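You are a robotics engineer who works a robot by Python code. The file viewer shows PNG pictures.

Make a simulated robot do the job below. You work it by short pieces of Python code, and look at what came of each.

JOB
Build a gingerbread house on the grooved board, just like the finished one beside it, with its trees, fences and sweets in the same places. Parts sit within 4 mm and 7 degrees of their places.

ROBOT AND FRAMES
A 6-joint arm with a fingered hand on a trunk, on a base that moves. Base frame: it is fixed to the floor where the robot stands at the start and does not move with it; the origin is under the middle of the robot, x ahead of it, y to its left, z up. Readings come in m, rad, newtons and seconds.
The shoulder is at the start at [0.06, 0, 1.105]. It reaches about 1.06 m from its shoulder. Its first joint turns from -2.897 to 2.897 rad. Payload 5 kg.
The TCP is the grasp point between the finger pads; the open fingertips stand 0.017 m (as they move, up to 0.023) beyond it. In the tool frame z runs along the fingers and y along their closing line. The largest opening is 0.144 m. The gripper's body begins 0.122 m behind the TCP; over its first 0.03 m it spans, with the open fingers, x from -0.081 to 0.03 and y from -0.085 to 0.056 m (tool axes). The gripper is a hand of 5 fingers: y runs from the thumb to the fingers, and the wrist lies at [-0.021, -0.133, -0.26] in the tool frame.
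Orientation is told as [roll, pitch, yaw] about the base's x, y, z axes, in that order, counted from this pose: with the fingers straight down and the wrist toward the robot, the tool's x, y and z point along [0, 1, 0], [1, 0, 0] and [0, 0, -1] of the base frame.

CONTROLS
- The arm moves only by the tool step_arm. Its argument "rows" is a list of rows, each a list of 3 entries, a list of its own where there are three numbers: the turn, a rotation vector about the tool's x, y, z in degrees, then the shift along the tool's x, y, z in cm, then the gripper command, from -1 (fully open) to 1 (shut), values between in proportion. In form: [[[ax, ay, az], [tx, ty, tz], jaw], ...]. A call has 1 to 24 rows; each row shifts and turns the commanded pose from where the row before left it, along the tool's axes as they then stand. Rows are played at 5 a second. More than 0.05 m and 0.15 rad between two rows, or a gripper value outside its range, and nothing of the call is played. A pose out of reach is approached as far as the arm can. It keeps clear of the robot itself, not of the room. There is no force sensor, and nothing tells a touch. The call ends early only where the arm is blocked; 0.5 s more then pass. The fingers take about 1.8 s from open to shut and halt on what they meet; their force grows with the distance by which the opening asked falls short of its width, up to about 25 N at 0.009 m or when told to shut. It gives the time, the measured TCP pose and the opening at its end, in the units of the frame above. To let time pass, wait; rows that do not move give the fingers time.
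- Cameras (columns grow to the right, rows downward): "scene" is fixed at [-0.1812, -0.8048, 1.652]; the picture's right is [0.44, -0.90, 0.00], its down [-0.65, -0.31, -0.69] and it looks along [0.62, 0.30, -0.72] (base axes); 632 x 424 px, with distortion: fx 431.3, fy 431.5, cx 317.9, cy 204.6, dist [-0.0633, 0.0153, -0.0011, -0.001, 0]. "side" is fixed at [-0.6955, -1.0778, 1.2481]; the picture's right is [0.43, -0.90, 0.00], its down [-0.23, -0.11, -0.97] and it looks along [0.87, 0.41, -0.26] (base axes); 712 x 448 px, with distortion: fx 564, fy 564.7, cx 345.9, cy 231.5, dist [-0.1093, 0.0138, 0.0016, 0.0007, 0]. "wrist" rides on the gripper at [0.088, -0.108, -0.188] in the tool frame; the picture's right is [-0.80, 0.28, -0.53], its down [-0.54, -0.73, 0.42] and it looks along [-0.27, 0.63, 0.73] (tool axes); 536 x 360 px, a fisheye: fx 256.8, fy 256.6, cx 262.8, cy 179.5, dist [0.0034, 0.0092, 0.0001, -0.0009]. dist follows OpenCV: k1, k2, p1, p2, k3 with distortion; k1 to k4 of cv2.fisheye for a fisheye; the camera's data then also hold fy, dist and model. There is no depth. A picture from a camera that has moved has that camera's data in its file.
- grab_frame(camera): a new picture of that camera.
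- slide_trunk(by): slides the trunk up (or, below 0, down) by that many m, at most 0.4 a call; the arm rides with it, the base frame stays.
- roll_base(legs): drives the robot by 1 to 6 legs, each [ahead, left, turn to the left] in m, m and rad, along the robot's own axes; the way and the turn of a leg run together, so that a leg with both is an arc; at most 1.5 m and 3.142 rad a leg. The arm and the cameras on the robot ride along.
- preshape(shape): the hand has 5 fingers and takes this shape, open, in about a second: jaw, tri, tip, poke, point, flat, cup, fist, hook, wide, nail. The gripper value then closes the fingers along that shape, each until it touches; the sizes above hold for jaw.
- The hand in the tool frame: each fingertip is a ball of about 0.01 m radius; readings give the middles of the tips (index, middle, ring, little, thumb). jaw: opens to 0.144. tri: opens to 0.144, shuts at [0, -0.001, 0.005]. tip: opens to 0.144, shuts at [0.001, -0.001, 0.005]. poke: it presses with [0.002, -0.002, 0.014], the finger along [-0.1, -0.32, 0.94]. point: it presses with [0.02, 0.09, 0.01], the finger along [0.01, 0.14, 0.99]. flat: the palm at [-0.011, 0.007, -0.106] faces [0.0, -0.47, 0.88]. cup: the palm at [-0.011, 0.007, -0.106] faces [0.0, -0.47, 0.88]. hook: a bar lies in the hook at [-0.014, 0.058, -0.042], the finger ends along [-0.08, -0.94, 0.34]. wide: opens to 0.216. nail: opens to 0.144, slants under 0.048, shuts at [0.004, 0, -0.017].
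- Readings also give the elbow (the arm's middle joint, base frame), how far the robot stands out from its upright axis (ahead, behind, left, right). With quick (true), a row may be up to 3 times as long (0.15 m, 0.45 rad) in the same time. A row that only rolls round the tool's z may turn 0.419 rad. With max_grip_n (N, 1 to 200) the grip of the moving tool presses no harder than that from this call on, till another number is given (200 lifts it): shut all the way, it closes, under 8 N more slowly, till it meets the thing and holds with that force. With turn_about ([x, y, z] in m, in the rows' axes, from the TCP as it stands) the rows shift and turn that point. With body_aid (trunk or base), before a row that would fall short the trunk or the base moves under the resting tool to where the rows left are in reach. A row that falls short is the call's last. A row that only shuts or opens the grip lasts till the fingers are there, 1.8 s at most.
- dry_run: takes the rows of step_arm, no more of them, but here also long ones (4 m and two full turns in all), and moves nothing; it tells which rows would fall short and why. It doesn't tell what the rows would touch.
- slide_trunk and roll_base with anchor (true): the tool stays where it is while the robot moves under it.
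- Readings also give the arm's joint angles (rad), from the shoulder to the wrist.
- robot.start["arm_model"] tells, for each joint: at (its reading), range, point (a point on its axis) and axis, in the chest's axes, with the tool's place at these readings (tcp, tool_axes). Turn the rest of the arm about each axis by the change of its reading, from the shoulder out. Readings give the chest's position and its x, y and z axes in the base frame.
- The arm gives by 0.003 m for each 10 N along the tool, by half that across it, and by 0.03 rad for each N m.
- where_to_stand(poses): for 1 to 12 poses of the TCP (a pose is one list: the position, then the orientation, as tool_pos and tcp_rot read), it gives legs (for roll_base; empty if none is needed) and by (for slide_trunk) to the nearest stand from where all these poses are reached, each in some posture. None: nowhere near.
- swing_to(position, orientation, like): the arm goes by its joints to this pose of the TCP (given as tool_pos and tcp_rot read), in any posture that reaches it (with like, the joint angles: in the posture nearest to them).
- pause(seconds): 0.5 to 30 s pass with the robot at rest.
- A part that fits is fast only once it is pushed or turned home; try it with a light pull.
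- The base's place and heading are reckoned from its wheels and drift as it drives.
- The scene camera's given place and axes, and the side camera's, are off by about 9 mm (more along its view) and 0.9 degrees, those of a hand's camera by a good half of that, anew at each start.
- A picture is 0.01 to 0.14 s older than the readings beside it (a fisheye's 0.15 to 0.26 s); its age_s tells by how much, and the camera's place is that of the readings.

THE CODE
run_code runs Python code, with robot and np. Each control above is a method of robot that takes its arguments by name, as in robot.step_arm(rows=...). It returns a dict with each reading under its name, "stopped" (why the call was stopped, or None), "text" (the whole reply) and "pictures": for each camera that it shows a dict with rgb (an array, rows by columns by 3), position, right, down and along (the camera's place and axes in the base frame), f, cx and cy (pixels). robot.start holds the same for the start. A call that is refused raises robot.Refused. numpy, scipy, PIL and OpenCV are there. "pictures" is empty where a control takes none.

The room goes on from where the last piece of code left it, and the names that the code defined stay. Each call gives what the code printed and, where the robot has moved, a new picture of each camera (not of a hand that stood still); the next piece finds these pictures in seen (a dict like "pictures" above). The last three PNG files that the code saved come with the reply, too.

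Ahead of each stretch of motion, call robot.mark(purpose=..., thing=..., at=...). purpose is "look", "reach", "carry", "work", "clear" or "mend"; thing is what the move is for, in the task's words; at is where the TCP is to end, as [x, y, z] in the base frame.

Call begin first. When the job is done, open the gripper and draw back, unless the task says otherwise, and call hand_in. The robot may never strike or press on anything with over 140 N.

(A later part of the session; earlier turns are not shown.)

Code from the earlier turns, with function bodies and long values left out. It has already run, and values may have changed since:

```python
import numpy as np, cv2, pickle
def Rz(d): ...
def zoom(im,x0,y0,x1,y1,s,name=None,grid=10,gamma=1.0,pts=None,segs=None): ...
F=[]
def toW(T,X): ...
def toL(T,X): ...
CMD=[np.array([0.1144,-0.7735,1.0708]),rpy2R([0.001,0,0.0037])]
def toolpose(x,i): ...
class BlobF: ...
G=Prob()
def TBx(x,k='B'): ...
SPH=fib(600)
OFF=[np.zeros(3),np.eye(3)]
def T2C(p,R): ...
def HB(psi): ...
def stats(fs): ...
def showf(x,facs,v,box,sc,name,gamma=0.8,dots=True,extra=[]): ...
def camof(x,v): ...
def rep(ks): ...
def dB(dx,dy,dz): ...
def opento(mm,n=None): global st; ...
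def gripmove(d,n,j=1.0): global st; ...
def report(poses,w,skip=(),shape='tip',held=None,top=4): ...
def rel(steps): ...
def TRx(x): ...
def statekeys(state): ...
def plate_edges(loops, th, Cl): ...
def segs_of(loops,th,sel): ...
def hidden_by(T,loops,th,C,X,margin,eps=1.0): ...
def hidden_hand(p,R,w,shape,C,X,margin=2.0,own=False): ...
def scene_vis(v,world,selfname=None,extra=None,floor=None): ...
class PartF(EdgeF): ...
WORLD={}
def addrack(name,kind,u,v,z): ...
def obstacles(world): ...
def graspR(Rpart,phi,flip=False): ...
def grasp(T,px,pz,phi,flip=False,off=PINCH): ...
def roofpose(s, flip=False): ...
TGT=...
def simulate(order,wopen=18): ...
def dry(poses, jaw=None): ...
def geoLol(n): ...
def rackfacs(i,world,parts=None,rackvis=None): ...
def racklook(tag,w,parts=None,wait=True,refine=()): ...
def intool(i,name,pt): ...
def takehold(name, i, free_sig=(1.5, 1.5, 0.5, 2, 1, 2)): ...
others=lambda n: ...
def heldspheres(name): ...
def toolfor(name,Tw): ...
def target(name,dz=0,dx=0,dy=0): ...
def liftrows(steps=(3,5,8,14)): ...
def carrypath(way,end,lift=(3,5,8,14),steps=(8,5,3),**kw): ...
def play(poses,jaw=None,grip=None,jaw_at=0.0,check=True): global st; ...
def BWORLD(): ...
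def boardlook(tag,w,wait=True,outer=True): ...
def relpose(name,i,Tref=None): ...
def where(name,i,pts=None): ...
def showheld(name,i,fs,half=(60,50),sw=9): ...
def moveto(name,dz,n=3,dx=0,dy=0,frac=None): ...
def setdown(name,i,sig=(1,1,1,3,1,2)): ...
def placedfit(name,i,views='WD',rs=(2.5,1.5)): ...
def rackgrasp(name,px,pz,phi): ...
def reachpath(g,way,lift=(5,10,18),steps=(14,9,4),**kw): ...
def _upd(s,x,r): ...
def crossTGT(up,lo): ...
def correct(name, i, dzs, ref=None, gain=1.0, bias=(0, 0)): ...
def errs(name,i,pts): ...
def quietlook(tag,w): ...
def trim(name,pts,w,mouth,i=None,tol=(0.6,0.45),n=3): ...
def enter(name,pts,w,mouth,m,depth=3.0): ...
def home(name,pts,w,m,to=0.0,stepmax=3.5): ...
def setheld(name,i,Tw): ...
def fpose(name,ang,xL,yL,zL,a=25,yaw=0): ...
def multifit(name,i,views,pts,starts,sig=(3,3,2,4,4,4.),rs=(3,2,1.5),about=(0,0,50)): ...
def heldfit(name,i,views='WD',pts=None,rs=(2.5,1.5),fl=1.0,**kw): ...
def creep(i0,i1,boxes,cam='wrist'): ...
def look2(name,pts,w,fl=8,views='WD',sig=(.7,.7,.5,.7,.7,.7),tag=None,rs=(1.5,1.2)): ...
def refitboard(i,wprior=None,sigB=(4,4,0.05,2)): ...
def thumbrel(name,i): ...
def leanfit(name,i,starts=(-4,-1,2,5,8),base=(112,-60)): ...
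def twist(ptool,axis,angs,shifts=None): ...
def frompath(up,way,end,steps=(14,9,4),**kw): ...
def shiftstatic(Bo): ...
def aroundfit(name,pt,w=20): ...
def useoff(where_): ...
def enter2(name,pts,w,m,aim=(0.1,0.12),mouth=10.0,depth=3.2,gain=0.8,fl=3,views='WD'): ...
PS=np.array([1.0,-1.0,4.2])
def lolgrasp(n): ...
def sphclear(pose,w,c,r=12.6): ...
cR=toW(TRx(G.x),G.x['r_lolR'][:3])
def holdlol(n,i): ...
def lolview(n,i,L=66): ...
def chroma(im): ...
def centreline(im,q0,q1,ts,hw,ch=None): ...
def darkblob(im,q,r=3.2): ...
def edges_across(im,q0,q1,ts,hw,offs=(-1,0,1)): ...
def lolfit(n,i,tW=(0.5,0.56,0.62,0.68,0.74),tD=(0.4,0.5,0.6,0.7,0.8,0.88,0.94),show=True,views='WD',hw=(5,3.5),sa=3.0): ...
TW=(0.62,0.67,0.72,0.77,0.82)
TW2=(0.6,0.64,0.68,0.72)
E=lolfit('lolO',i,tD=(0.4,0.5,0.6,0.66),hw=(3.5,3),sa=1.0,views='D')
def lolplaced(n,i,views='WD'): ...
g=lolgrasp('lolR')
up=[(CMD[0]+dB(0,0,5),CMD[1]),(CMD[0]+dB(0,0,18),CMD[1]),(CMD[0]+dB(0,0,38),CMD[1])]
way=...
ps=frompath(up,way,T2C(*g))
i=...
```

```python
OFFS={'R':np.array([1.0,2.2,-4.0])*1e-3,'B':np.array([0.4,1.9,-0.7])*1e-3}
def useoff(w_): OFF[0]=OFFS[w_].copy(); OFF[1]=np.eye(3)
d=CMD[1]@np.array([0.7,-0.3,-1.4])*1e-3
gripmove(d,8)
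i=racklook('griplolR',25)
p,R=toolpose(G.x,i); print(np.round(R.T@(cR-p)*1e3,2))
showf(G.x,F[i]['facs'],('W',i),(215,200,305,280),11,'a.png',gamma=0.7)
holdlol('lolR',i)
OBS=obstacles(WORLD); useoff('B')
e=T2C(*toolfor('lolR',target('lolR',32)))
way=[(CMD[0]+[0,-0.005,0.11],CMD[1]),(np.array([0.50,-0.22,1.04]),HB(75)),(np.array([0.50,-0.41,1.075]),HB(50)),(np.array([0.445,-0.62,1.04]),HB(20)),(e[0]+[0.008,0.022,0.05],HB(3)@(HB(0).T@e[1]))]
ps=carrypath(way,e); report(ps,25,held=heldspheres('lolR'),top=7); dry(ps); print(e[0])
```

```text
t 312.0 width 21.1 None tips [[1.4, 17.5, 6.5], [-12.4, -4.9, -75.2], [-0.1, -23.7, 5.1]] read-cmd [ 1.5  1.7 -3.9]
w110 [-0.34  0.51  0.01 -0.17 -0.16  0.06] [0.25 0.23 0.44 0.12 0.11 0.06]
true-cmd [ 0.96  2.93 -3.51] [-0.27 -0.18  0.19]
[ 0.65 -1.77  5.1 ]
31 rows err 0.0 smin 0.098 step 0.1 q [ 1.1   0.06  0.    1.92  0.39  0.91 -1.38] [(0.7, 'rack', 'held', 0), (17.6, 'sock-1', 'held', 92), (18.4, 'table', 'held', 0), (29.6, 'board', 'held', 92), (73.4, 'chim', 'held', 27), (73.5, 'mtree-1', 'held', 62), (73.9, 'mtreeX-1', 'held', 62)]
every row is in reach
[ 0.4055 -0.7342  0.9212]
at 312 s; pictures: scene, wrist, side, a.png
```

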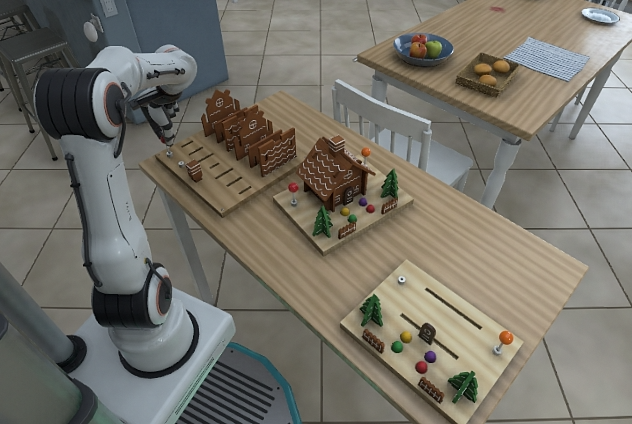

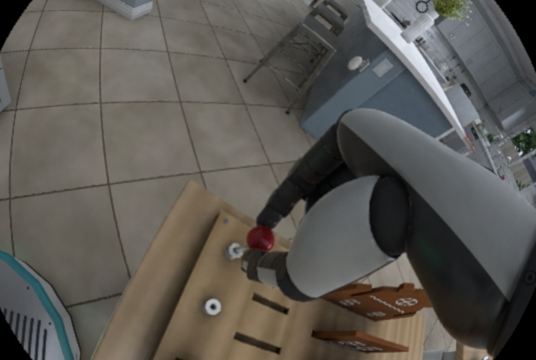

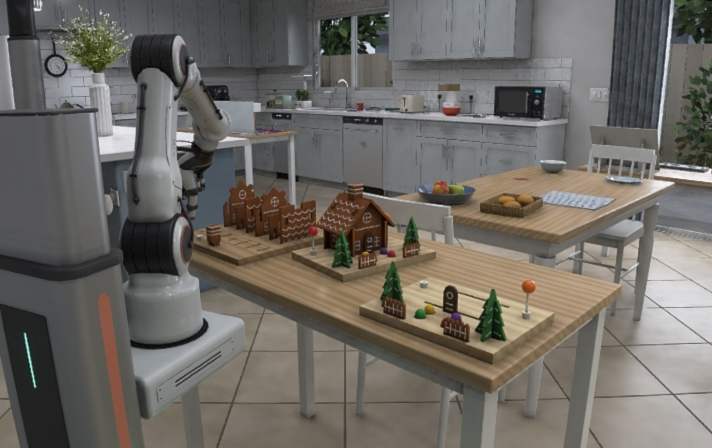

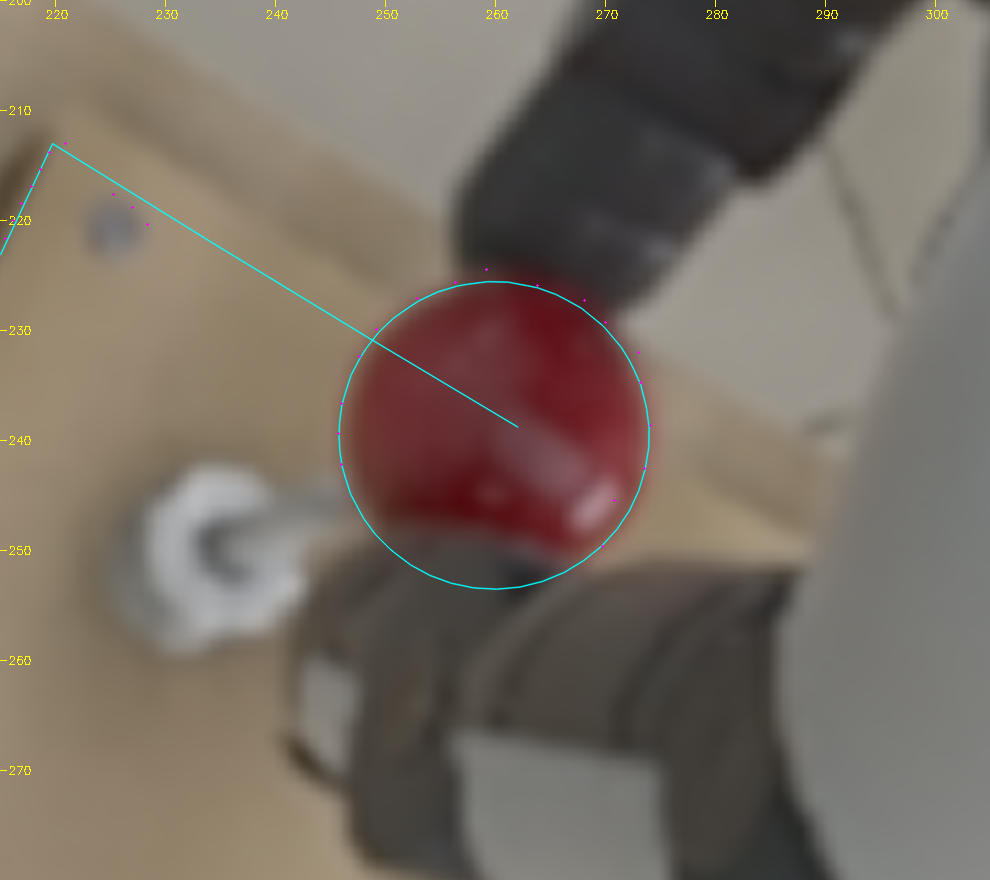

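```python
robot.mark(purpose='carry',thing='red lollipop',at=list(toolfor('lolR',target('lolR',0))[0]))
play(ps)
i=boardlook('lolRover',25)
E=lolfit('lolR',i,tW=TW,hw=(4,4)); E=lolfit('lolR',i,tW=TW,hw=(3.5,3)); lolview('lolR',i,72)
cam=camof(G.x,('W',i)); q=cam.proj(toW(TBx(G.x),[[-120,55,12]]))[0]; print('hole W',np.round(darkblob(F[i]['wrist'],q)-q,2))
cam=camof(G.x,('D',i)); q=cam.proj(toW(TBx(G.x),[[-120,55,12],[-120,55,0]])); o,nn=edges_across(F[i]['side'],q[0],q[1],(0.45,0.6,0.75),6.5,offs=(0,)); print(np.round(o[:,2:4],2), 8e-3*564/((toW(TBx(G.x),[-120,55,6])-cam.C)@cam.R[:,2]))
```

```text
t 320.4 rows 31 read-cmd mm [-0.1  1.5 -1.5] deg [-0.03  0.16  0.04] width 17.2 trunk [-0.364, 0.226]
w111 [ 0.72 -0.64 -0.36 -0.02 -0.02  0.06] [0.28 0.17 0.45 0.1  0.12 0.06]
[(('W', 111), 'board', 208, 0.16)]
true-cmd [ 0.41  1.43 -1.54] [-0.04  0.15  0.15]
W off [0.22 0.3  0.32 0.32 0.4 ] width [4.  4.1 4.1 4.2 4.3] grad [-26. -23. -22. -21. -19.] [24. 23. 20. 18. 17.]
D off [-2.9  -3.   -3.2  -0.15 -0.35 -0.4  -0.45] width [-2.7 -2.7 -1.6  1.8  2.   1.9  1.9] grad [-10. -18. -13. -11. -15. -14. -18.] [20. 14. 11.  7. 14. 21. 19.]
111 lolR h [ 0.51 -0.71  4.82  0.84  0.08  0.  ] tip [ 0.59  2.12 31.44] head [ 0.58  1.22 31.43] rms 7.51 18
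W off [-0.33 -0.33 -0.33 -0.33 -0.3 ] width [3.9 4.  4.1 4.2 4.3] grad [-26. -24. -22. -21. -20.] [24. 24. 21. 19. 18.]
D off [-2.75 -2.8  -2.95  0.15 -0.05 -0.1  -0.15] width [-2.8 -2.7 -1.6  1.9  2.   1.9  1.9] grad [-10. -19. -13. -11. -15. -14. -18.] [20. 15. 11.  6. 14. 21. 20.]
111 lolR h [ 0.45 -0.53  4.83  0.65  0.12  0.  ] tip [ 0.59  2.05 31.43] head [ 0.64  1.4  31.42] rms 7.42 18
W [[260.6, 238.4], [227.2, 252.7]] [[222.6, 255.6], [218.5, 257.3]]
D [[425.2, 244.8], [424.4, 277.0]] [[423.5, 281.5], [423.3, 286.8]]
hole W [-0.32  0.  ]
[[-3.35  3.7 ]
 [-3.35  3.7 ]
 [-3.4   3.7 ]] 3.7324267303137675
at 321 s; pictures: scene, wrist, side, a.png, b.png
```

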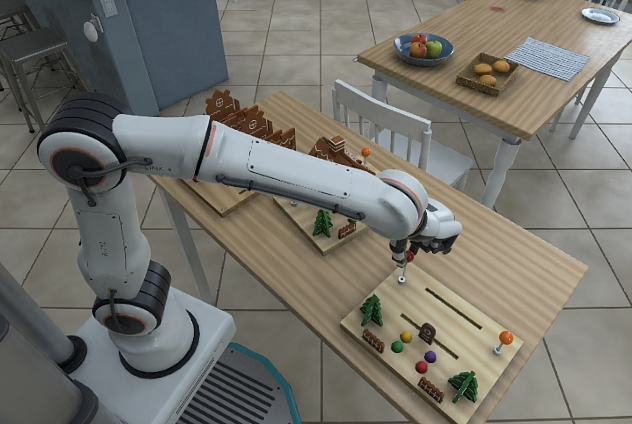

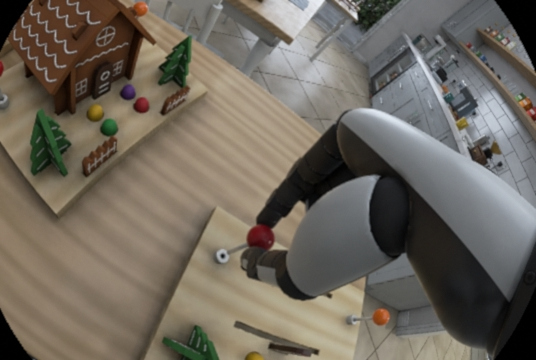

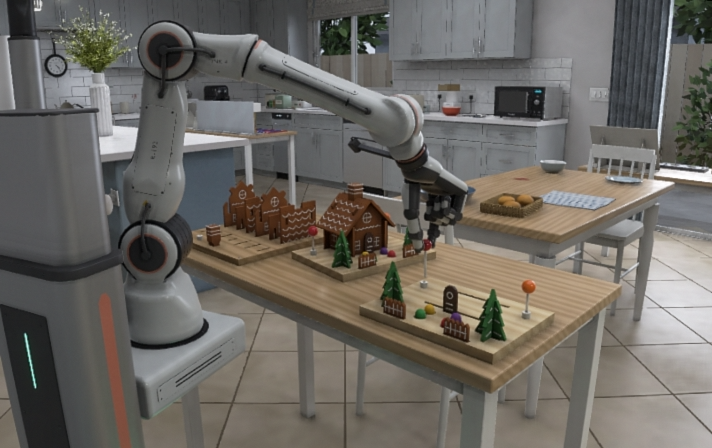

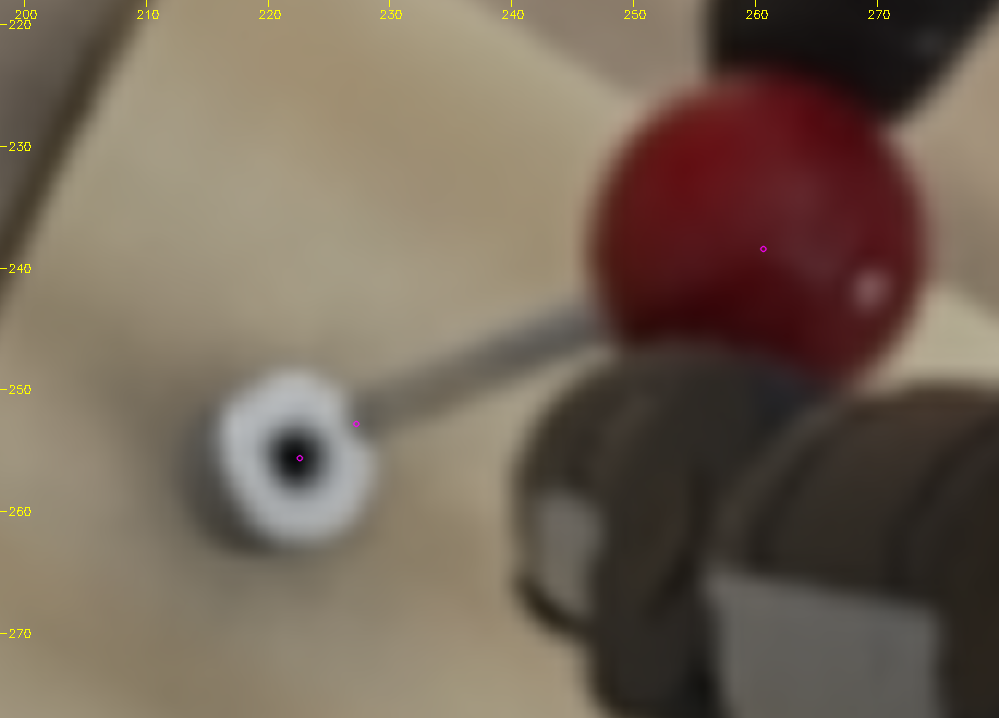

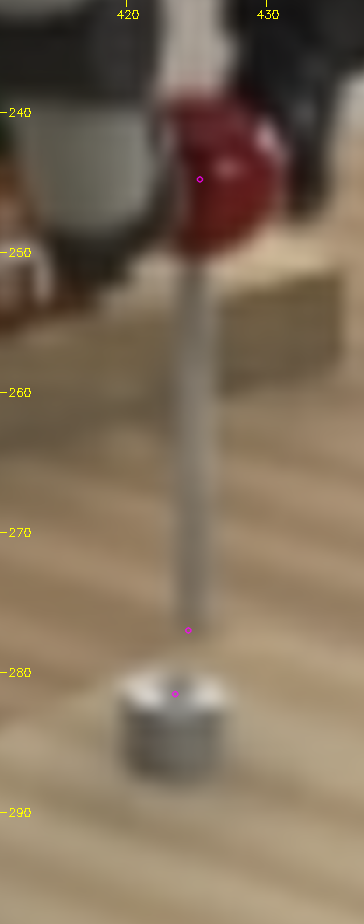

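```python
TD2=(0.7,0.76,0.82,0.88,0.94)
E=lolfit('lolR',i,tW=TW,tD=TD2,hw=(3.5,2.5)); E=lolfit('lolR',i,tW=TW,tD=TD2,hw=(3.5,2.5))
d=-(E[0][:2]-[0.1,0.1]); dz=23.6-E[0][2]
rel([(d[0],d[1],dz*0.45),(d[0],d[1],dz*0.82),(d[0],d[1],dz)])
i=quietlook('lolRlow',25)
E=lolfit('lolR',i,tW=TW2,tD=(0.58,0.64,0.7,0.76,0.82,0.88),hw=(3.5,2.5),sa=0.5); lolview('lolR',i,72)
```

```text
W off [-0.28 -0.25 -0.23 -0.28 -0.23] width [3.9 4.1 4.1 4.2 4.2] grad [-26. -24. -22. -21. -20.] [24. 23. 21. 19. 18.]
D off [ 0.1  -0.05 -0.1  -0.15 -0.2 ] width [1.9 2.  2.  1.9 1.9] grad [-11. -13. -14. -14. -18.] [ 7. 14. 14. 21. 20.]
111 lolR h [ 0.91 -0.75  4.85  0.64 -0.19  0.  ] tip [ 0.52  1.83 31.4 ] head [ 0.18  1.18 31.4 ] rms 0.38 18
W off [-0.13 -0.1  -0.08 -0.08 -0.03] width [3.9 4.1 4.1 4.2 4.2] grad [-26. -24. -22. -21. -20.] [24. 24. 21. 19. 18.]
D off [ 0.15 -0.   -0.05 -0.05 -0.1 ] width [1.8 2.  2.  1.9 1.9] grad [-11. -13. -14. -14. -18.] [ 7. 14. 14. 21. 20.]
111 lolR h [ 0.97 -0.79  4.78  0.7  -0.26  0.  ] tip [ 0.56  1.86 31.47] head [ 0.12  1.13 31.47] rms 0.35 18
t 321.7 rows 3 read-cmd mm [ 0.7  2.  -2. ] deg [0.06 0.25 0.15] width 18.0 trunk [-0.364, 0.226]
W off [-0.43 -0.45 -0.5  -0.43] width [4.3 4.4 4.4 4.3] grad [-31. -28. -27. -24.] [26. 22. 20. 18.]
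D off [-2.65  0.35  0.3   0.2   0.2   0.25] width [-1.7  1.4  1.4  1.4  1.4  1.5] grad [-15. -18. -18. -17. -19. -19.] [ 6. 10.  9. 15. 15. 10.]
112 lolR h [ 0.24 -1.    4.57  0.09 -0.24  0.  ] tip [ 1.57 -0.36 23.  ] head [ 1.16 -0.23 23.  ] rms 4.87 18
W [[260.8, 238.9], [227.4, 253.9]] [[225.8, 253.2], [221.6, 255.0]]
D [[424.9, 248.8], [424.0, 281.1]] [[423.5, 281.5], [423.3, 286.8]]
at 322 s; pictures: scene, wrist, side, a.png, b.png
```

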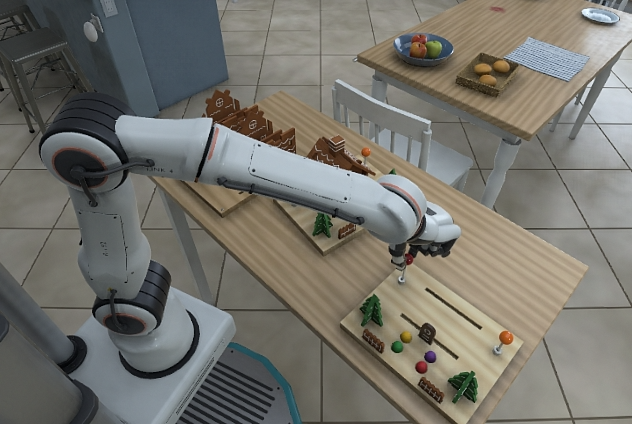

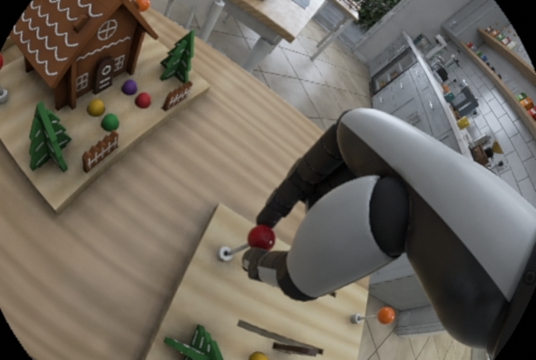

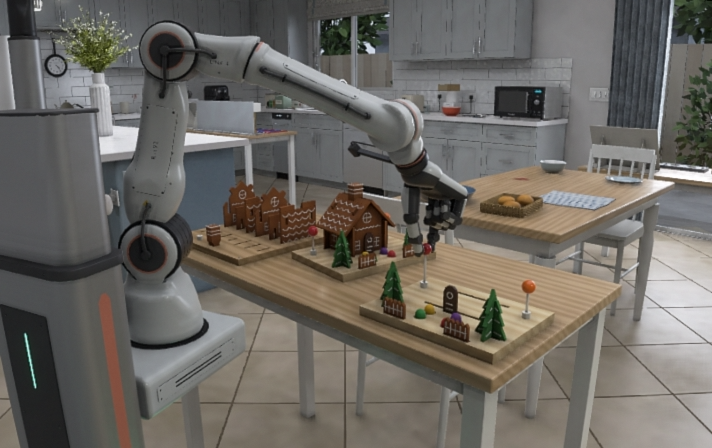

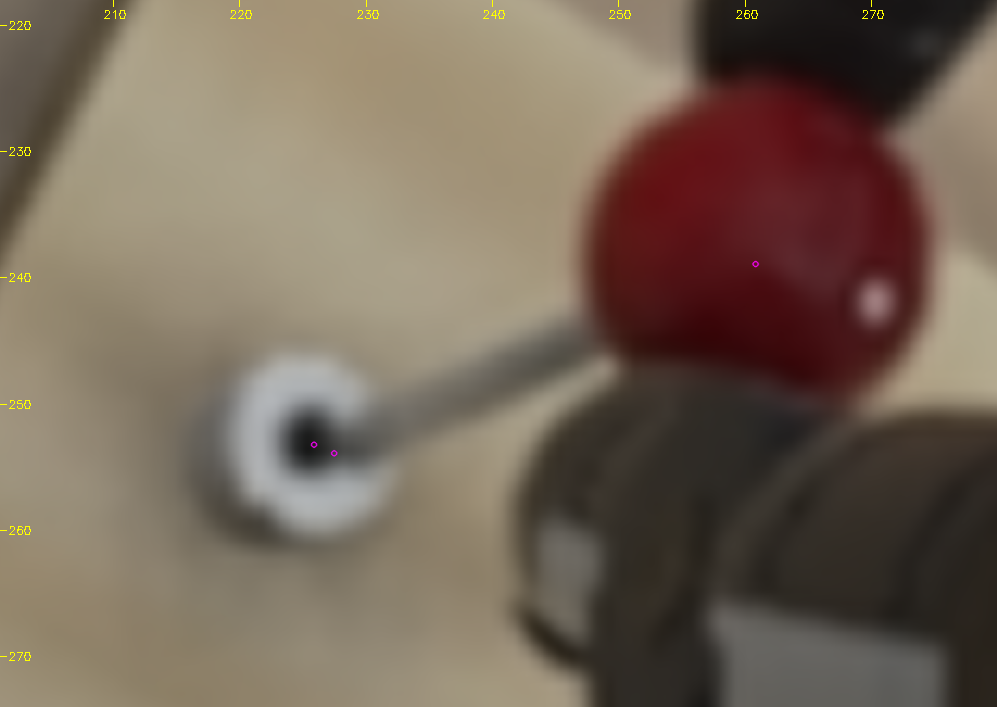

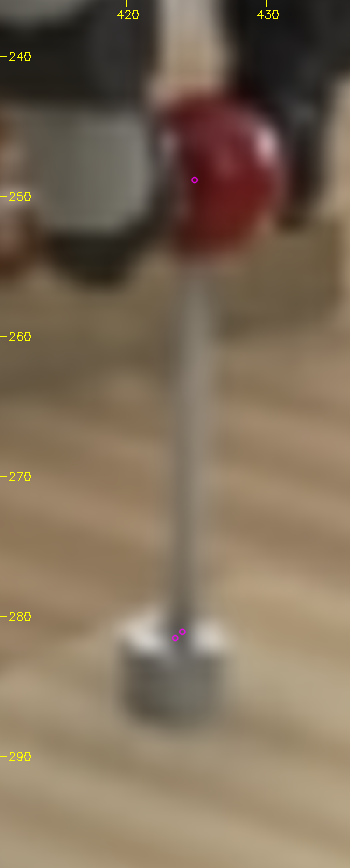

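```python
TD3=(0.66,0.72,0.78,0.84,0.88)
E=lolfit('lolR',i,tW=TW2,tD=TD3,hw=(3.5,2.5),sa=0.5)
d=-0.9*(E[0][:2]-[0.0,0.0]); rel([(d[0],d[1],-0.3)])
i=quietlook('lolRtrim',25)
E=lolfit('lolR',i,tW=TW2,tD=TD3,hw=(3.5,2.5),sa=0.5)
if np.linalg.norm(E[0][:2])<0.95:
    d=-0.8*E[0][:2]; z0=21.5-E[0][2]
    rel([(d[0],d[1],min(z0*0.7,-0.8)),(d[0],d[1],z0-1.8),(d[0],d[1],z0-4)])
    i=quietlook('lolRin',25)
    E=lolfit('lolR',i,tW=(0.6,0.64,0.68),tD=(0.6,0.66,0.72,0.78,0.82),hw=(3.5,2.5),sa=1.0)
lolview('lolR',i,72)
```

```text
W off [-0.18 -0.2  -0.2  -0.13] width [4.3 4.4 4.4 4.3] grad [-30. -28. -26. -23.] [25. 22. 19. 18.]
D off [0.15 0.1  0.   0.   0.05] width [1.4 1.4 1.4 1.4 1.6] grad [-18. -17. -18. -19. -19.] [ 9. 10. 16. 12. 10.]
112 lolR h [ 0.31 -0.95  4.47 -0.04 -0.28  0.  ] tip [ 1.54 -0.48 23.1 ] head [ 1.09 -0.19 23.1 ] rms 0.29 18
t 322.6 rows 1 read-cmd mm [ 0.6 -0.2 -2.9] deg [-0.14  0.2   0.04] width 18.8 trunk [-0.364, 0.226]
W off [-0.15 -0.2  -0.18 -0.15] width [4.1 4.3 4.4 4.5] grad [-24. -22. -20. -16.] [24. 23. 20. 16.]
D off [0.7  0.65 0.5  0.45 0.45] width [1.8 1.7 1.8 1.9 1.8] grad [-10. -12. -15. -16. -12.] [ 6.  8. 16. 12.  8.]
113 lolR h [ 0.87 -1.09  4.38 -0.73  0.11  0.  ] tip [-0.23 -0.94 23.3 ] head [-0.26  0.19 23.29] rms 0.81 18
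W [[260.3, 238.6], [226.3, 254.2]] [[226.2, 253.9], [221.9, 255.7]]
D [[424.4, 248.5], [423.2, 280.8]] [[423.5, 281.5], [423.3, 286.8]]
at 323 s; pictures: scene, wrist, side, a.png, b.png
```

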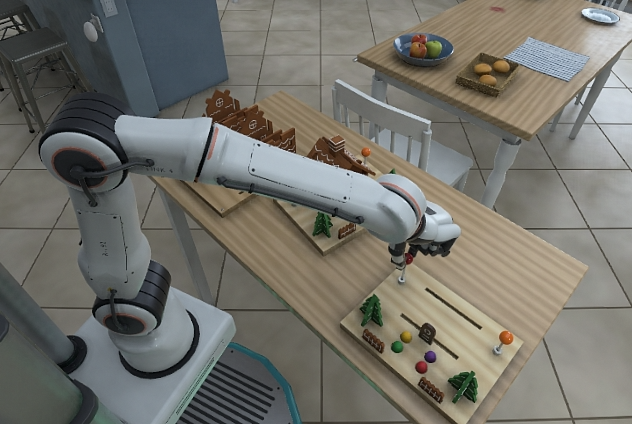

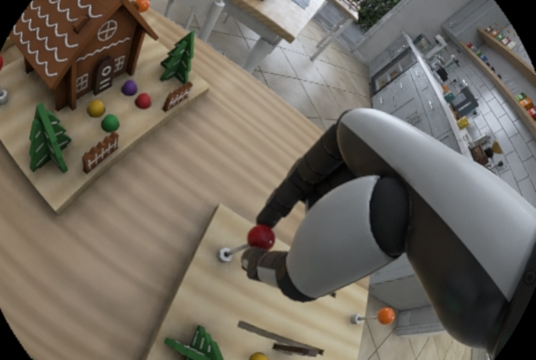

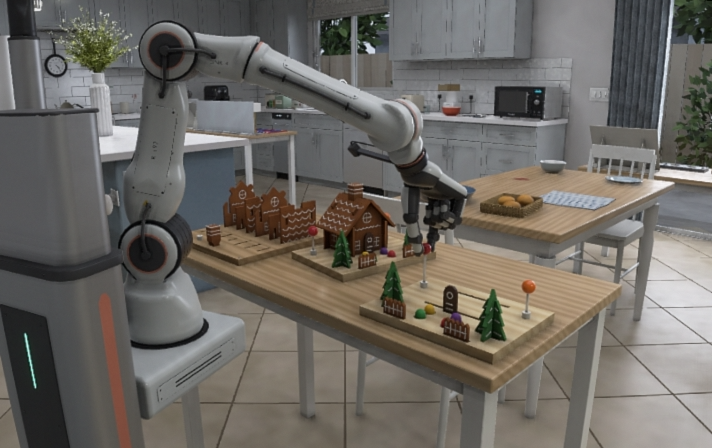

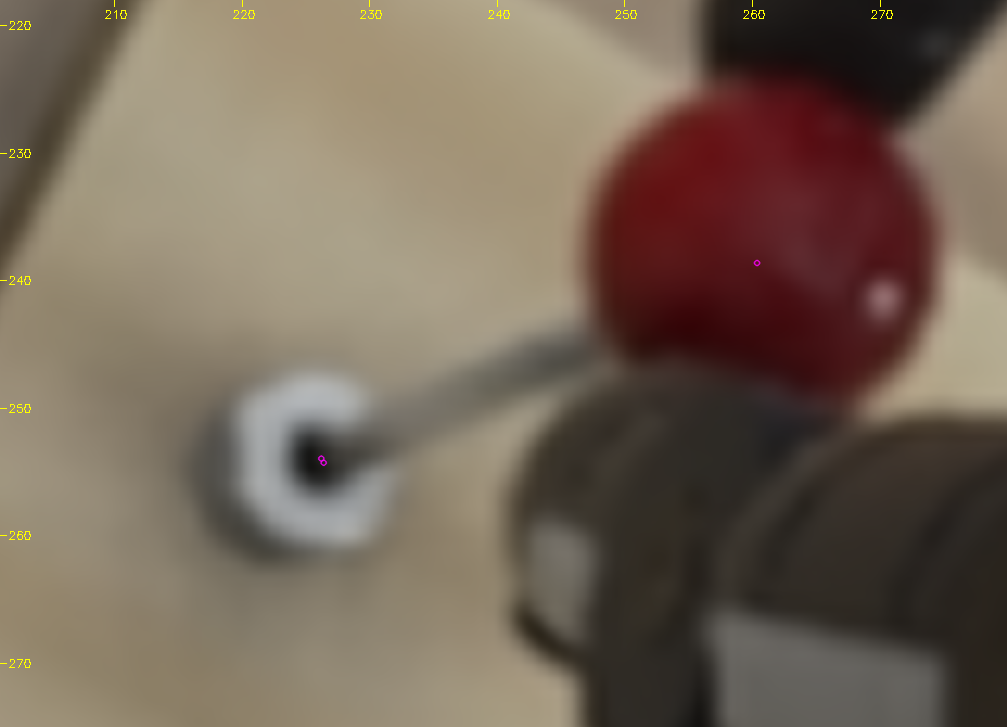

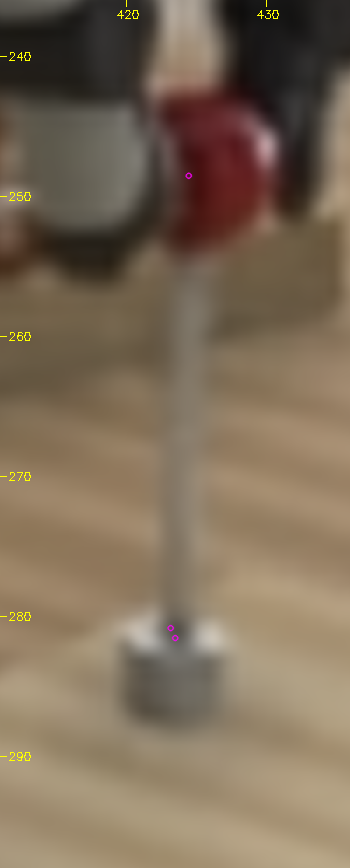

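```python
G.x['h_lolR']=np.array([0.6,-1.0,4.45,-0.2,-0.15,0]); print(errs('lolR',i,[[0,0,-72],[0,0,0]]))
rel([(0,0.3,-1.3),(0,0.3,-3.2),(0,0.3,-5.6)])
i=quietlook('lolRin',25)
E=lolfit('lolR',i,tW=(0.6,0.64,0.68),tD=(0.6,0.66,0.72,0.78,0.82),hw=(3.5,2.5),sa=1.0)
lolview('lolR',i,72)
```

```text
[[ 0.3567 -0.1756 23.2215]
 [ 0.0035  0.2798 23.2192]]
t 324.0 rows 3 read-cmd mm [ 0.7  0.9 -1.2] deg [-0.1   0.31  0.21] width 18.9 trunk [-0.364, 0.226]
W off [-0.4  -0.45 -0.45] width [4.3 4.4 4.4] grad [-26. -25. -22.] [23. 20. 18.]
D off [0.65 0.65 0.5  0.45 0.4 ] width [1.4 1.5 1.5 1.5 1.5] grad [-15. -15. -18. -22. -20.] [10.  9. 20. 19. 16.]
114 lolR h [ 0.83 -0.91  4.35 -1.44  0.14  0.  ] tip [-0.69 -1.   18.54] head [-0.6   0.97 18.52] rms 0.75 19
W [[260.4, 238.4], [226.1, 254.8]] [[228.1, 253.8], [223.7, 255.7]]
D [[424.5, 250.6], [422.9, 282.9]] [[423.5, 281.5], [423.3, 286.8]]
at 325 s; pictures: scene, wrist, side, a.png, b.png
```

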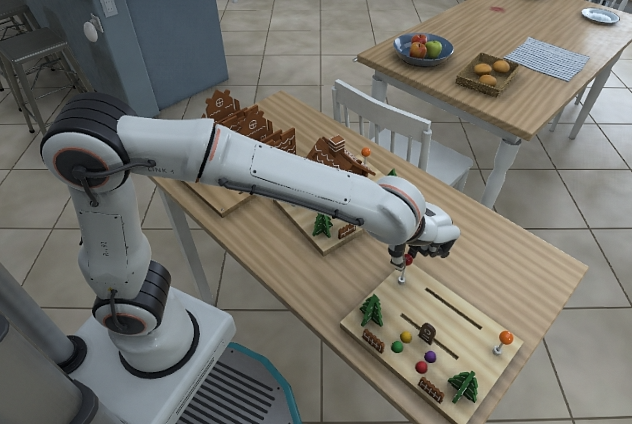

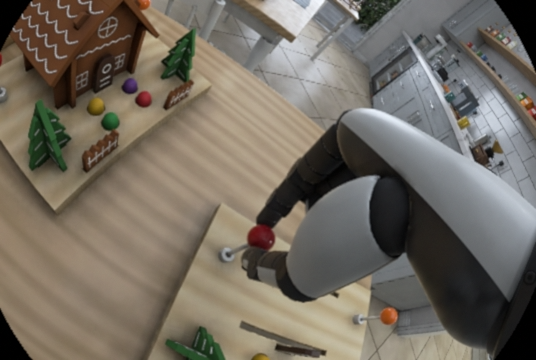

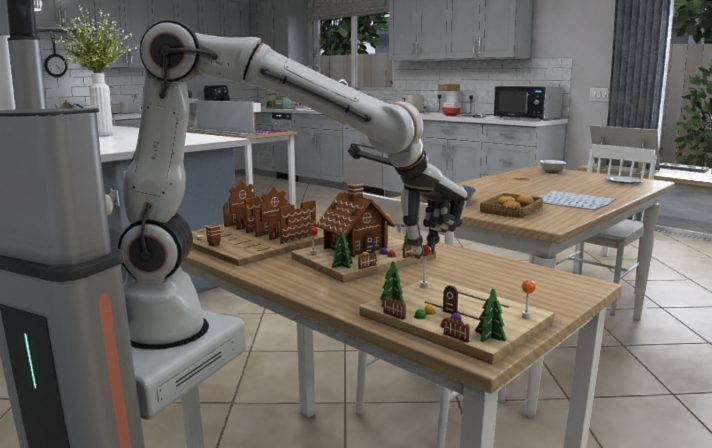

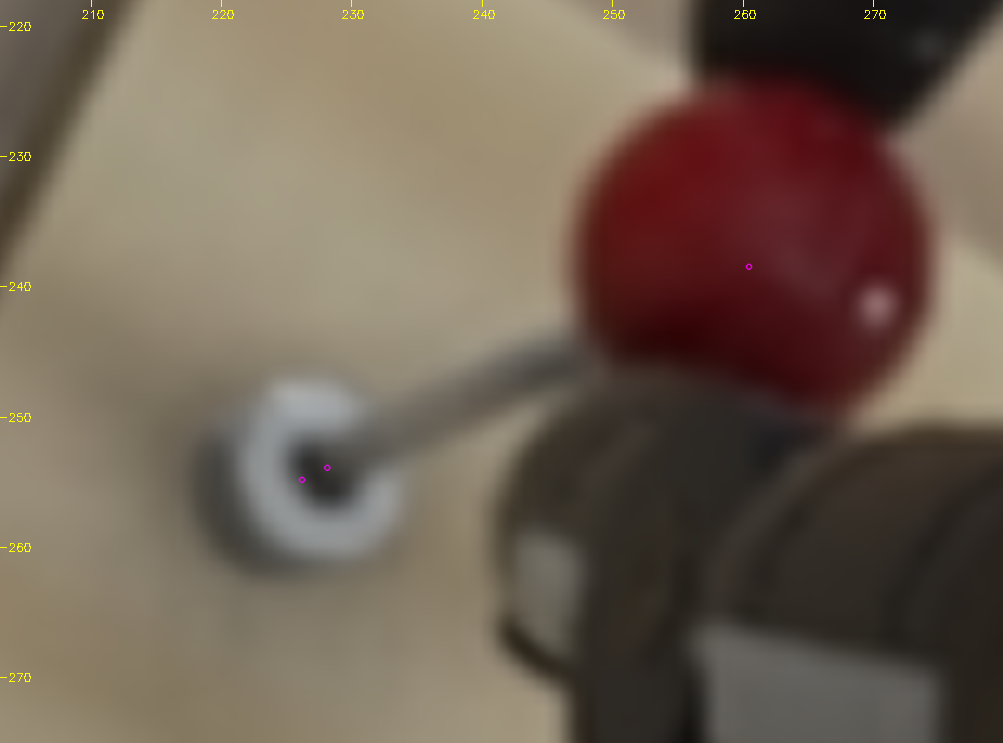

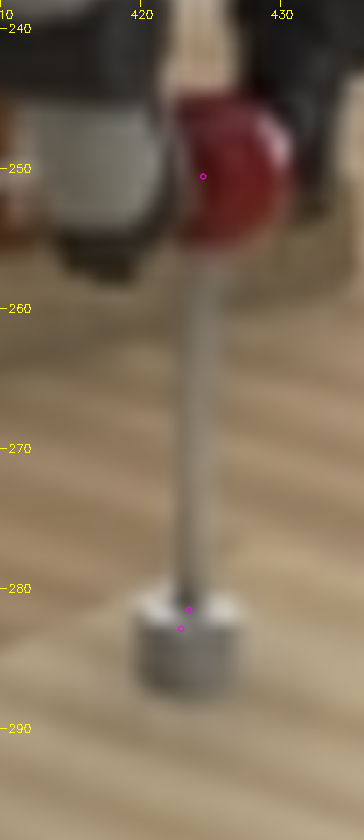

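```python
rel([(0.45,-0.7,z) for z in (-3,-7.5,-12,-15.5,-17.6)])
i=quietlook('lolRhome',25)
E=lolfit('lolR',i,tD=(0.45,0.5,0.56,0.62),hw=(3.5,2.5),sa=1.0,views='D')
if E[1][2]<3.5:
    setdown('lolR',i,sig=(2,2,3,.01,.01,.01)); G.x['b_lolR'][3:]=0; G.pr['b_lolR']=(G.x['b_lolR'].copy(),G.pr['b_lolR'][1])
    robot.mark(purpose='clear',thing='red lollipop',at=list(CMD[0]))
    opento(36)
    i=quietlook('lolRrel',36); fs=lolplaced('lolR',i); showf(G.x,fs,('W',i),(215,205,300,280),10,'a.png',gamma=0.9)
zoom(F[i]['wrist'],0,0,220,170,5,'b.png',gamma=0.7)
```

```text
t 325.8 rows 5 read-cmd mm [-1.3  2.  -1.1] deg [-0.05  0.11  0.21] width 18.9 trunk [-0.364, 0.226]
D off [-0.39 -0.54 -3.44 -0.69] width [ 1.3  1.3 -1.6  1.4] grad [-18. -17. -14. -21.] [12. 11.  5. 13.]
115 lolR h [ 0.65 -0.66  4.25 -0.63 -1.45  0.  ] tip [ 0.66 -1.63  0.66] head [-1.26 -0.76  0.63] rms 6.3 19
t 327.8 width 37.3 None
b_lolR [-120.2    54.96   62.46    0.      0.      0.  ] [0.17 0.21 0.3  0.01 0.01 0.01]
[(('W', 116), 'lolR', 24, 0.2), (('D', 116), 'lolR', 16, 0.22)]
at 328 s; pictures: scene, wrist, side, a.png, b.png
```

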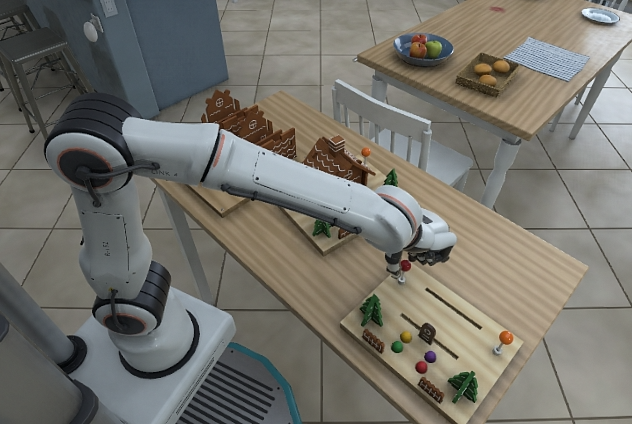

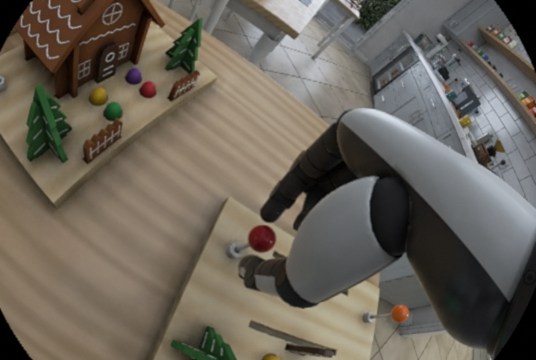

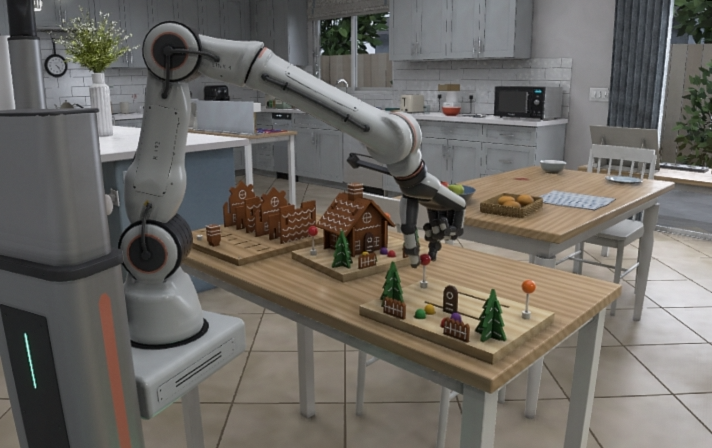

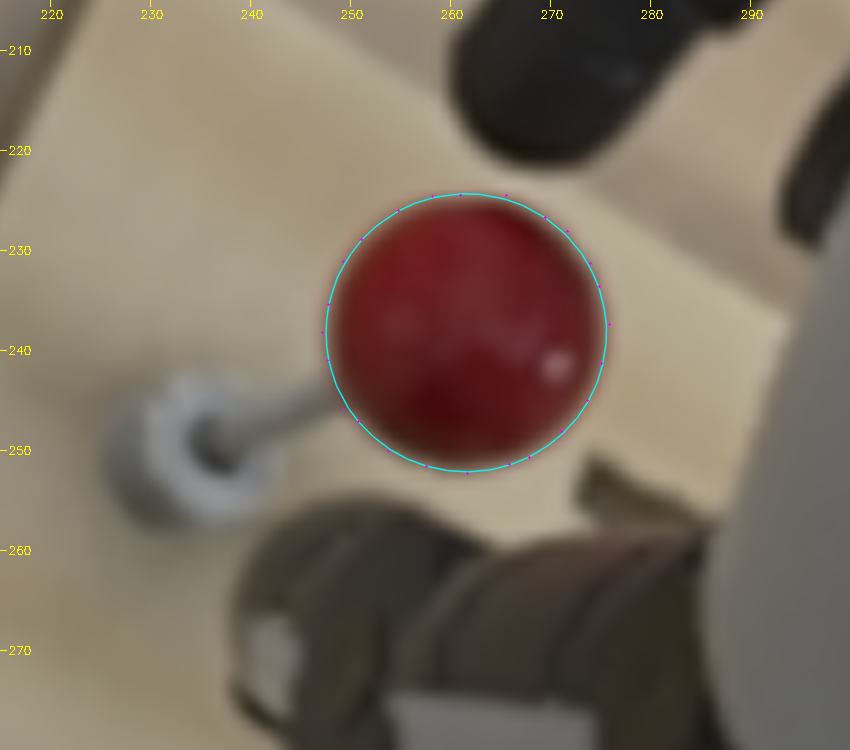

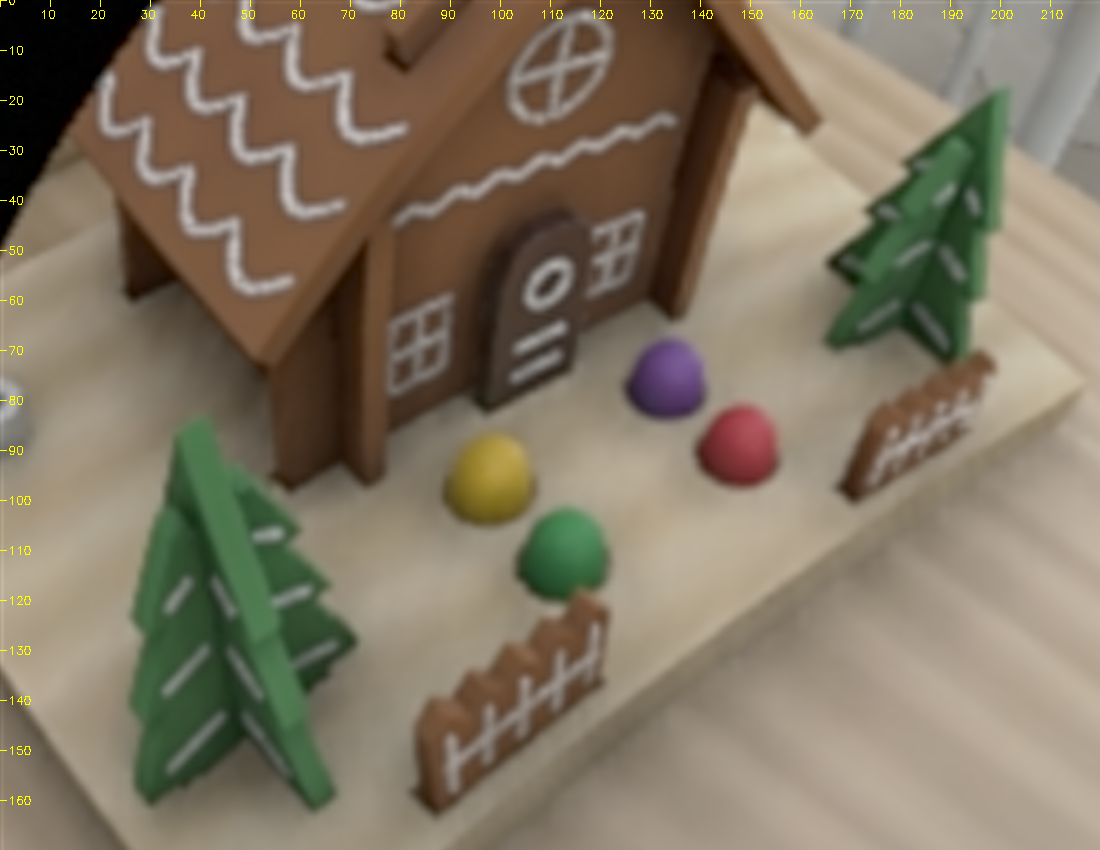

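```python
TR_=TRx(G.x)
for k,f in enumerate(F):
    if 'cw' not in f: continue
    c=toL(TR_,f['cw'].C); out=[]
    for n in ('R2','W2','G2','R1','W1','G1'):
        v=G.x['r_'+n][1]; X=toW(TR_,[[230,v,50]]); q=f['cw'].proj(X)[0]; dep=(X[0]-f['cw'].C)@f['cw'].R[:,2]
        if c[1]>v+15 and dep>0 and 0<q[0]<536 and 0<q[1]<360: out.append((n,np.round(q).tolist()))
    m=toL(TBx(G.x,'M'),f['cw'].C); X=toW(TBx(G.x,'M'),[[0,35,60]]); q=f['cw'].proj(X)[0]; dep=(X[0]-f['cw'].C)@f['cw'].R[:,2]
    vis=dep>0 and 0<q[0]<536 and 0<q[1]<360
    if out or (vis and (m[1]>90 or m[0]>60)): print(k,f['tag'],np.round(c),out,'model',np.round(m),np.round(q) if vis else '')
```

```text
at 328 s; pictures: none, as the robot has not moved
```

```python
MW={}
for n,kind in (('G1','gable'),('G2','gable'),('W1','wall'),('W2','wall'),('R1','roof'),('R2','roof'),('door','door'),('T4','treeLo'),('T3','treeUp'),('T1','treeLo'),('T2','treeUp'),('F1','fence'),('F2','fence')):
    pos,R_=TGT[n]; k='mm_'+n
    if n in('T3','T2'): pos=np.array([-112 if n=='T3' else 112,-60,0.]); R_=Rz(-90)
    sg=[1.5,1.5,1.5,.5,.5,.5] if n[0] in 'R' else ([1.5,.3,.2,.2,.2,.2] if n[0]=='W' else [.4,.4,.3,.3,.3,.3])
    G.var(k,np.r_[pos,0,0,0],sg); MW[n]=(kind,('model',k,R_,None))
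Mold=G.x['M'].copy(); G.pr['M']=(Mold.copy(),np.array([3,3,1.]))
S0=max(k for k in range(len(F)) if F[k]['tag'].startswith('around'))
views=[('W',k) for k in (111,113,116)]+[('S',109),('D',109)]
mfs=[PartF(v,n,MW) for v in views for n in MW]
G.solve(mfs,free=['M'],rs=(3,2),it=2); print(G.x['M']-Mold)
G.solve(mfs,free=['M']+['mm_'+n for n in MW],rs=(2.5,1.5),it=2)
rep(['M']+['mm_'+n for n in ('G1','G2','W1','W2','R1','R2')])
showf(G.x,mfs,('W',111),(0,0,200,130),6,'a.png',gamma=0.7)
showf(G.x,mfs,('S',109),(280,125,400,235),9,'b.png',gamma=0.7)
showf(G.x,mfs,('D',109),(300,175,430,275),8,'c.png',gamma=0.7)
```

```text
[ 0.5617  0.0328 -0.0049]
M [ 592.58 -506.28   61.99] [0.22 0.16 0.09]
mm_G1 [  0.13 -10.     0.01  -0.06   0.03   0.09] [0.27 0.32 0.25 0.2  0.19 0.19]
mm_G2 [ 0.28 79.92  0.01 -0.04 -0.03  0.09] [0.28 0.37 0.3  0.28 0.29 0.28]
mm_W1 [-52.27  35.02  -0.    -0.05   0.01   0.  ] [0.37 0.3  0.2  0.17 0.19 0.2 ]
mm_W2 [51.8  35.13 -0.01  0.07 -0.09 -0.03] [0.48 0.28 0.2  0.18 0.17 0.2 ]
mm_R1 [-81.89  34.12  60.65  -0.31   0.01   0.52] [0.32 0.48 0.39 0.24 0.19 0.19]
mm_R2 [80.05 33.49 59.81 -0.12 -0.09  0.46] [0.67 0.63 0.63 0.14 0.44 0.23]
at 328 s; pictures: a.png, b.png, c.png
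```

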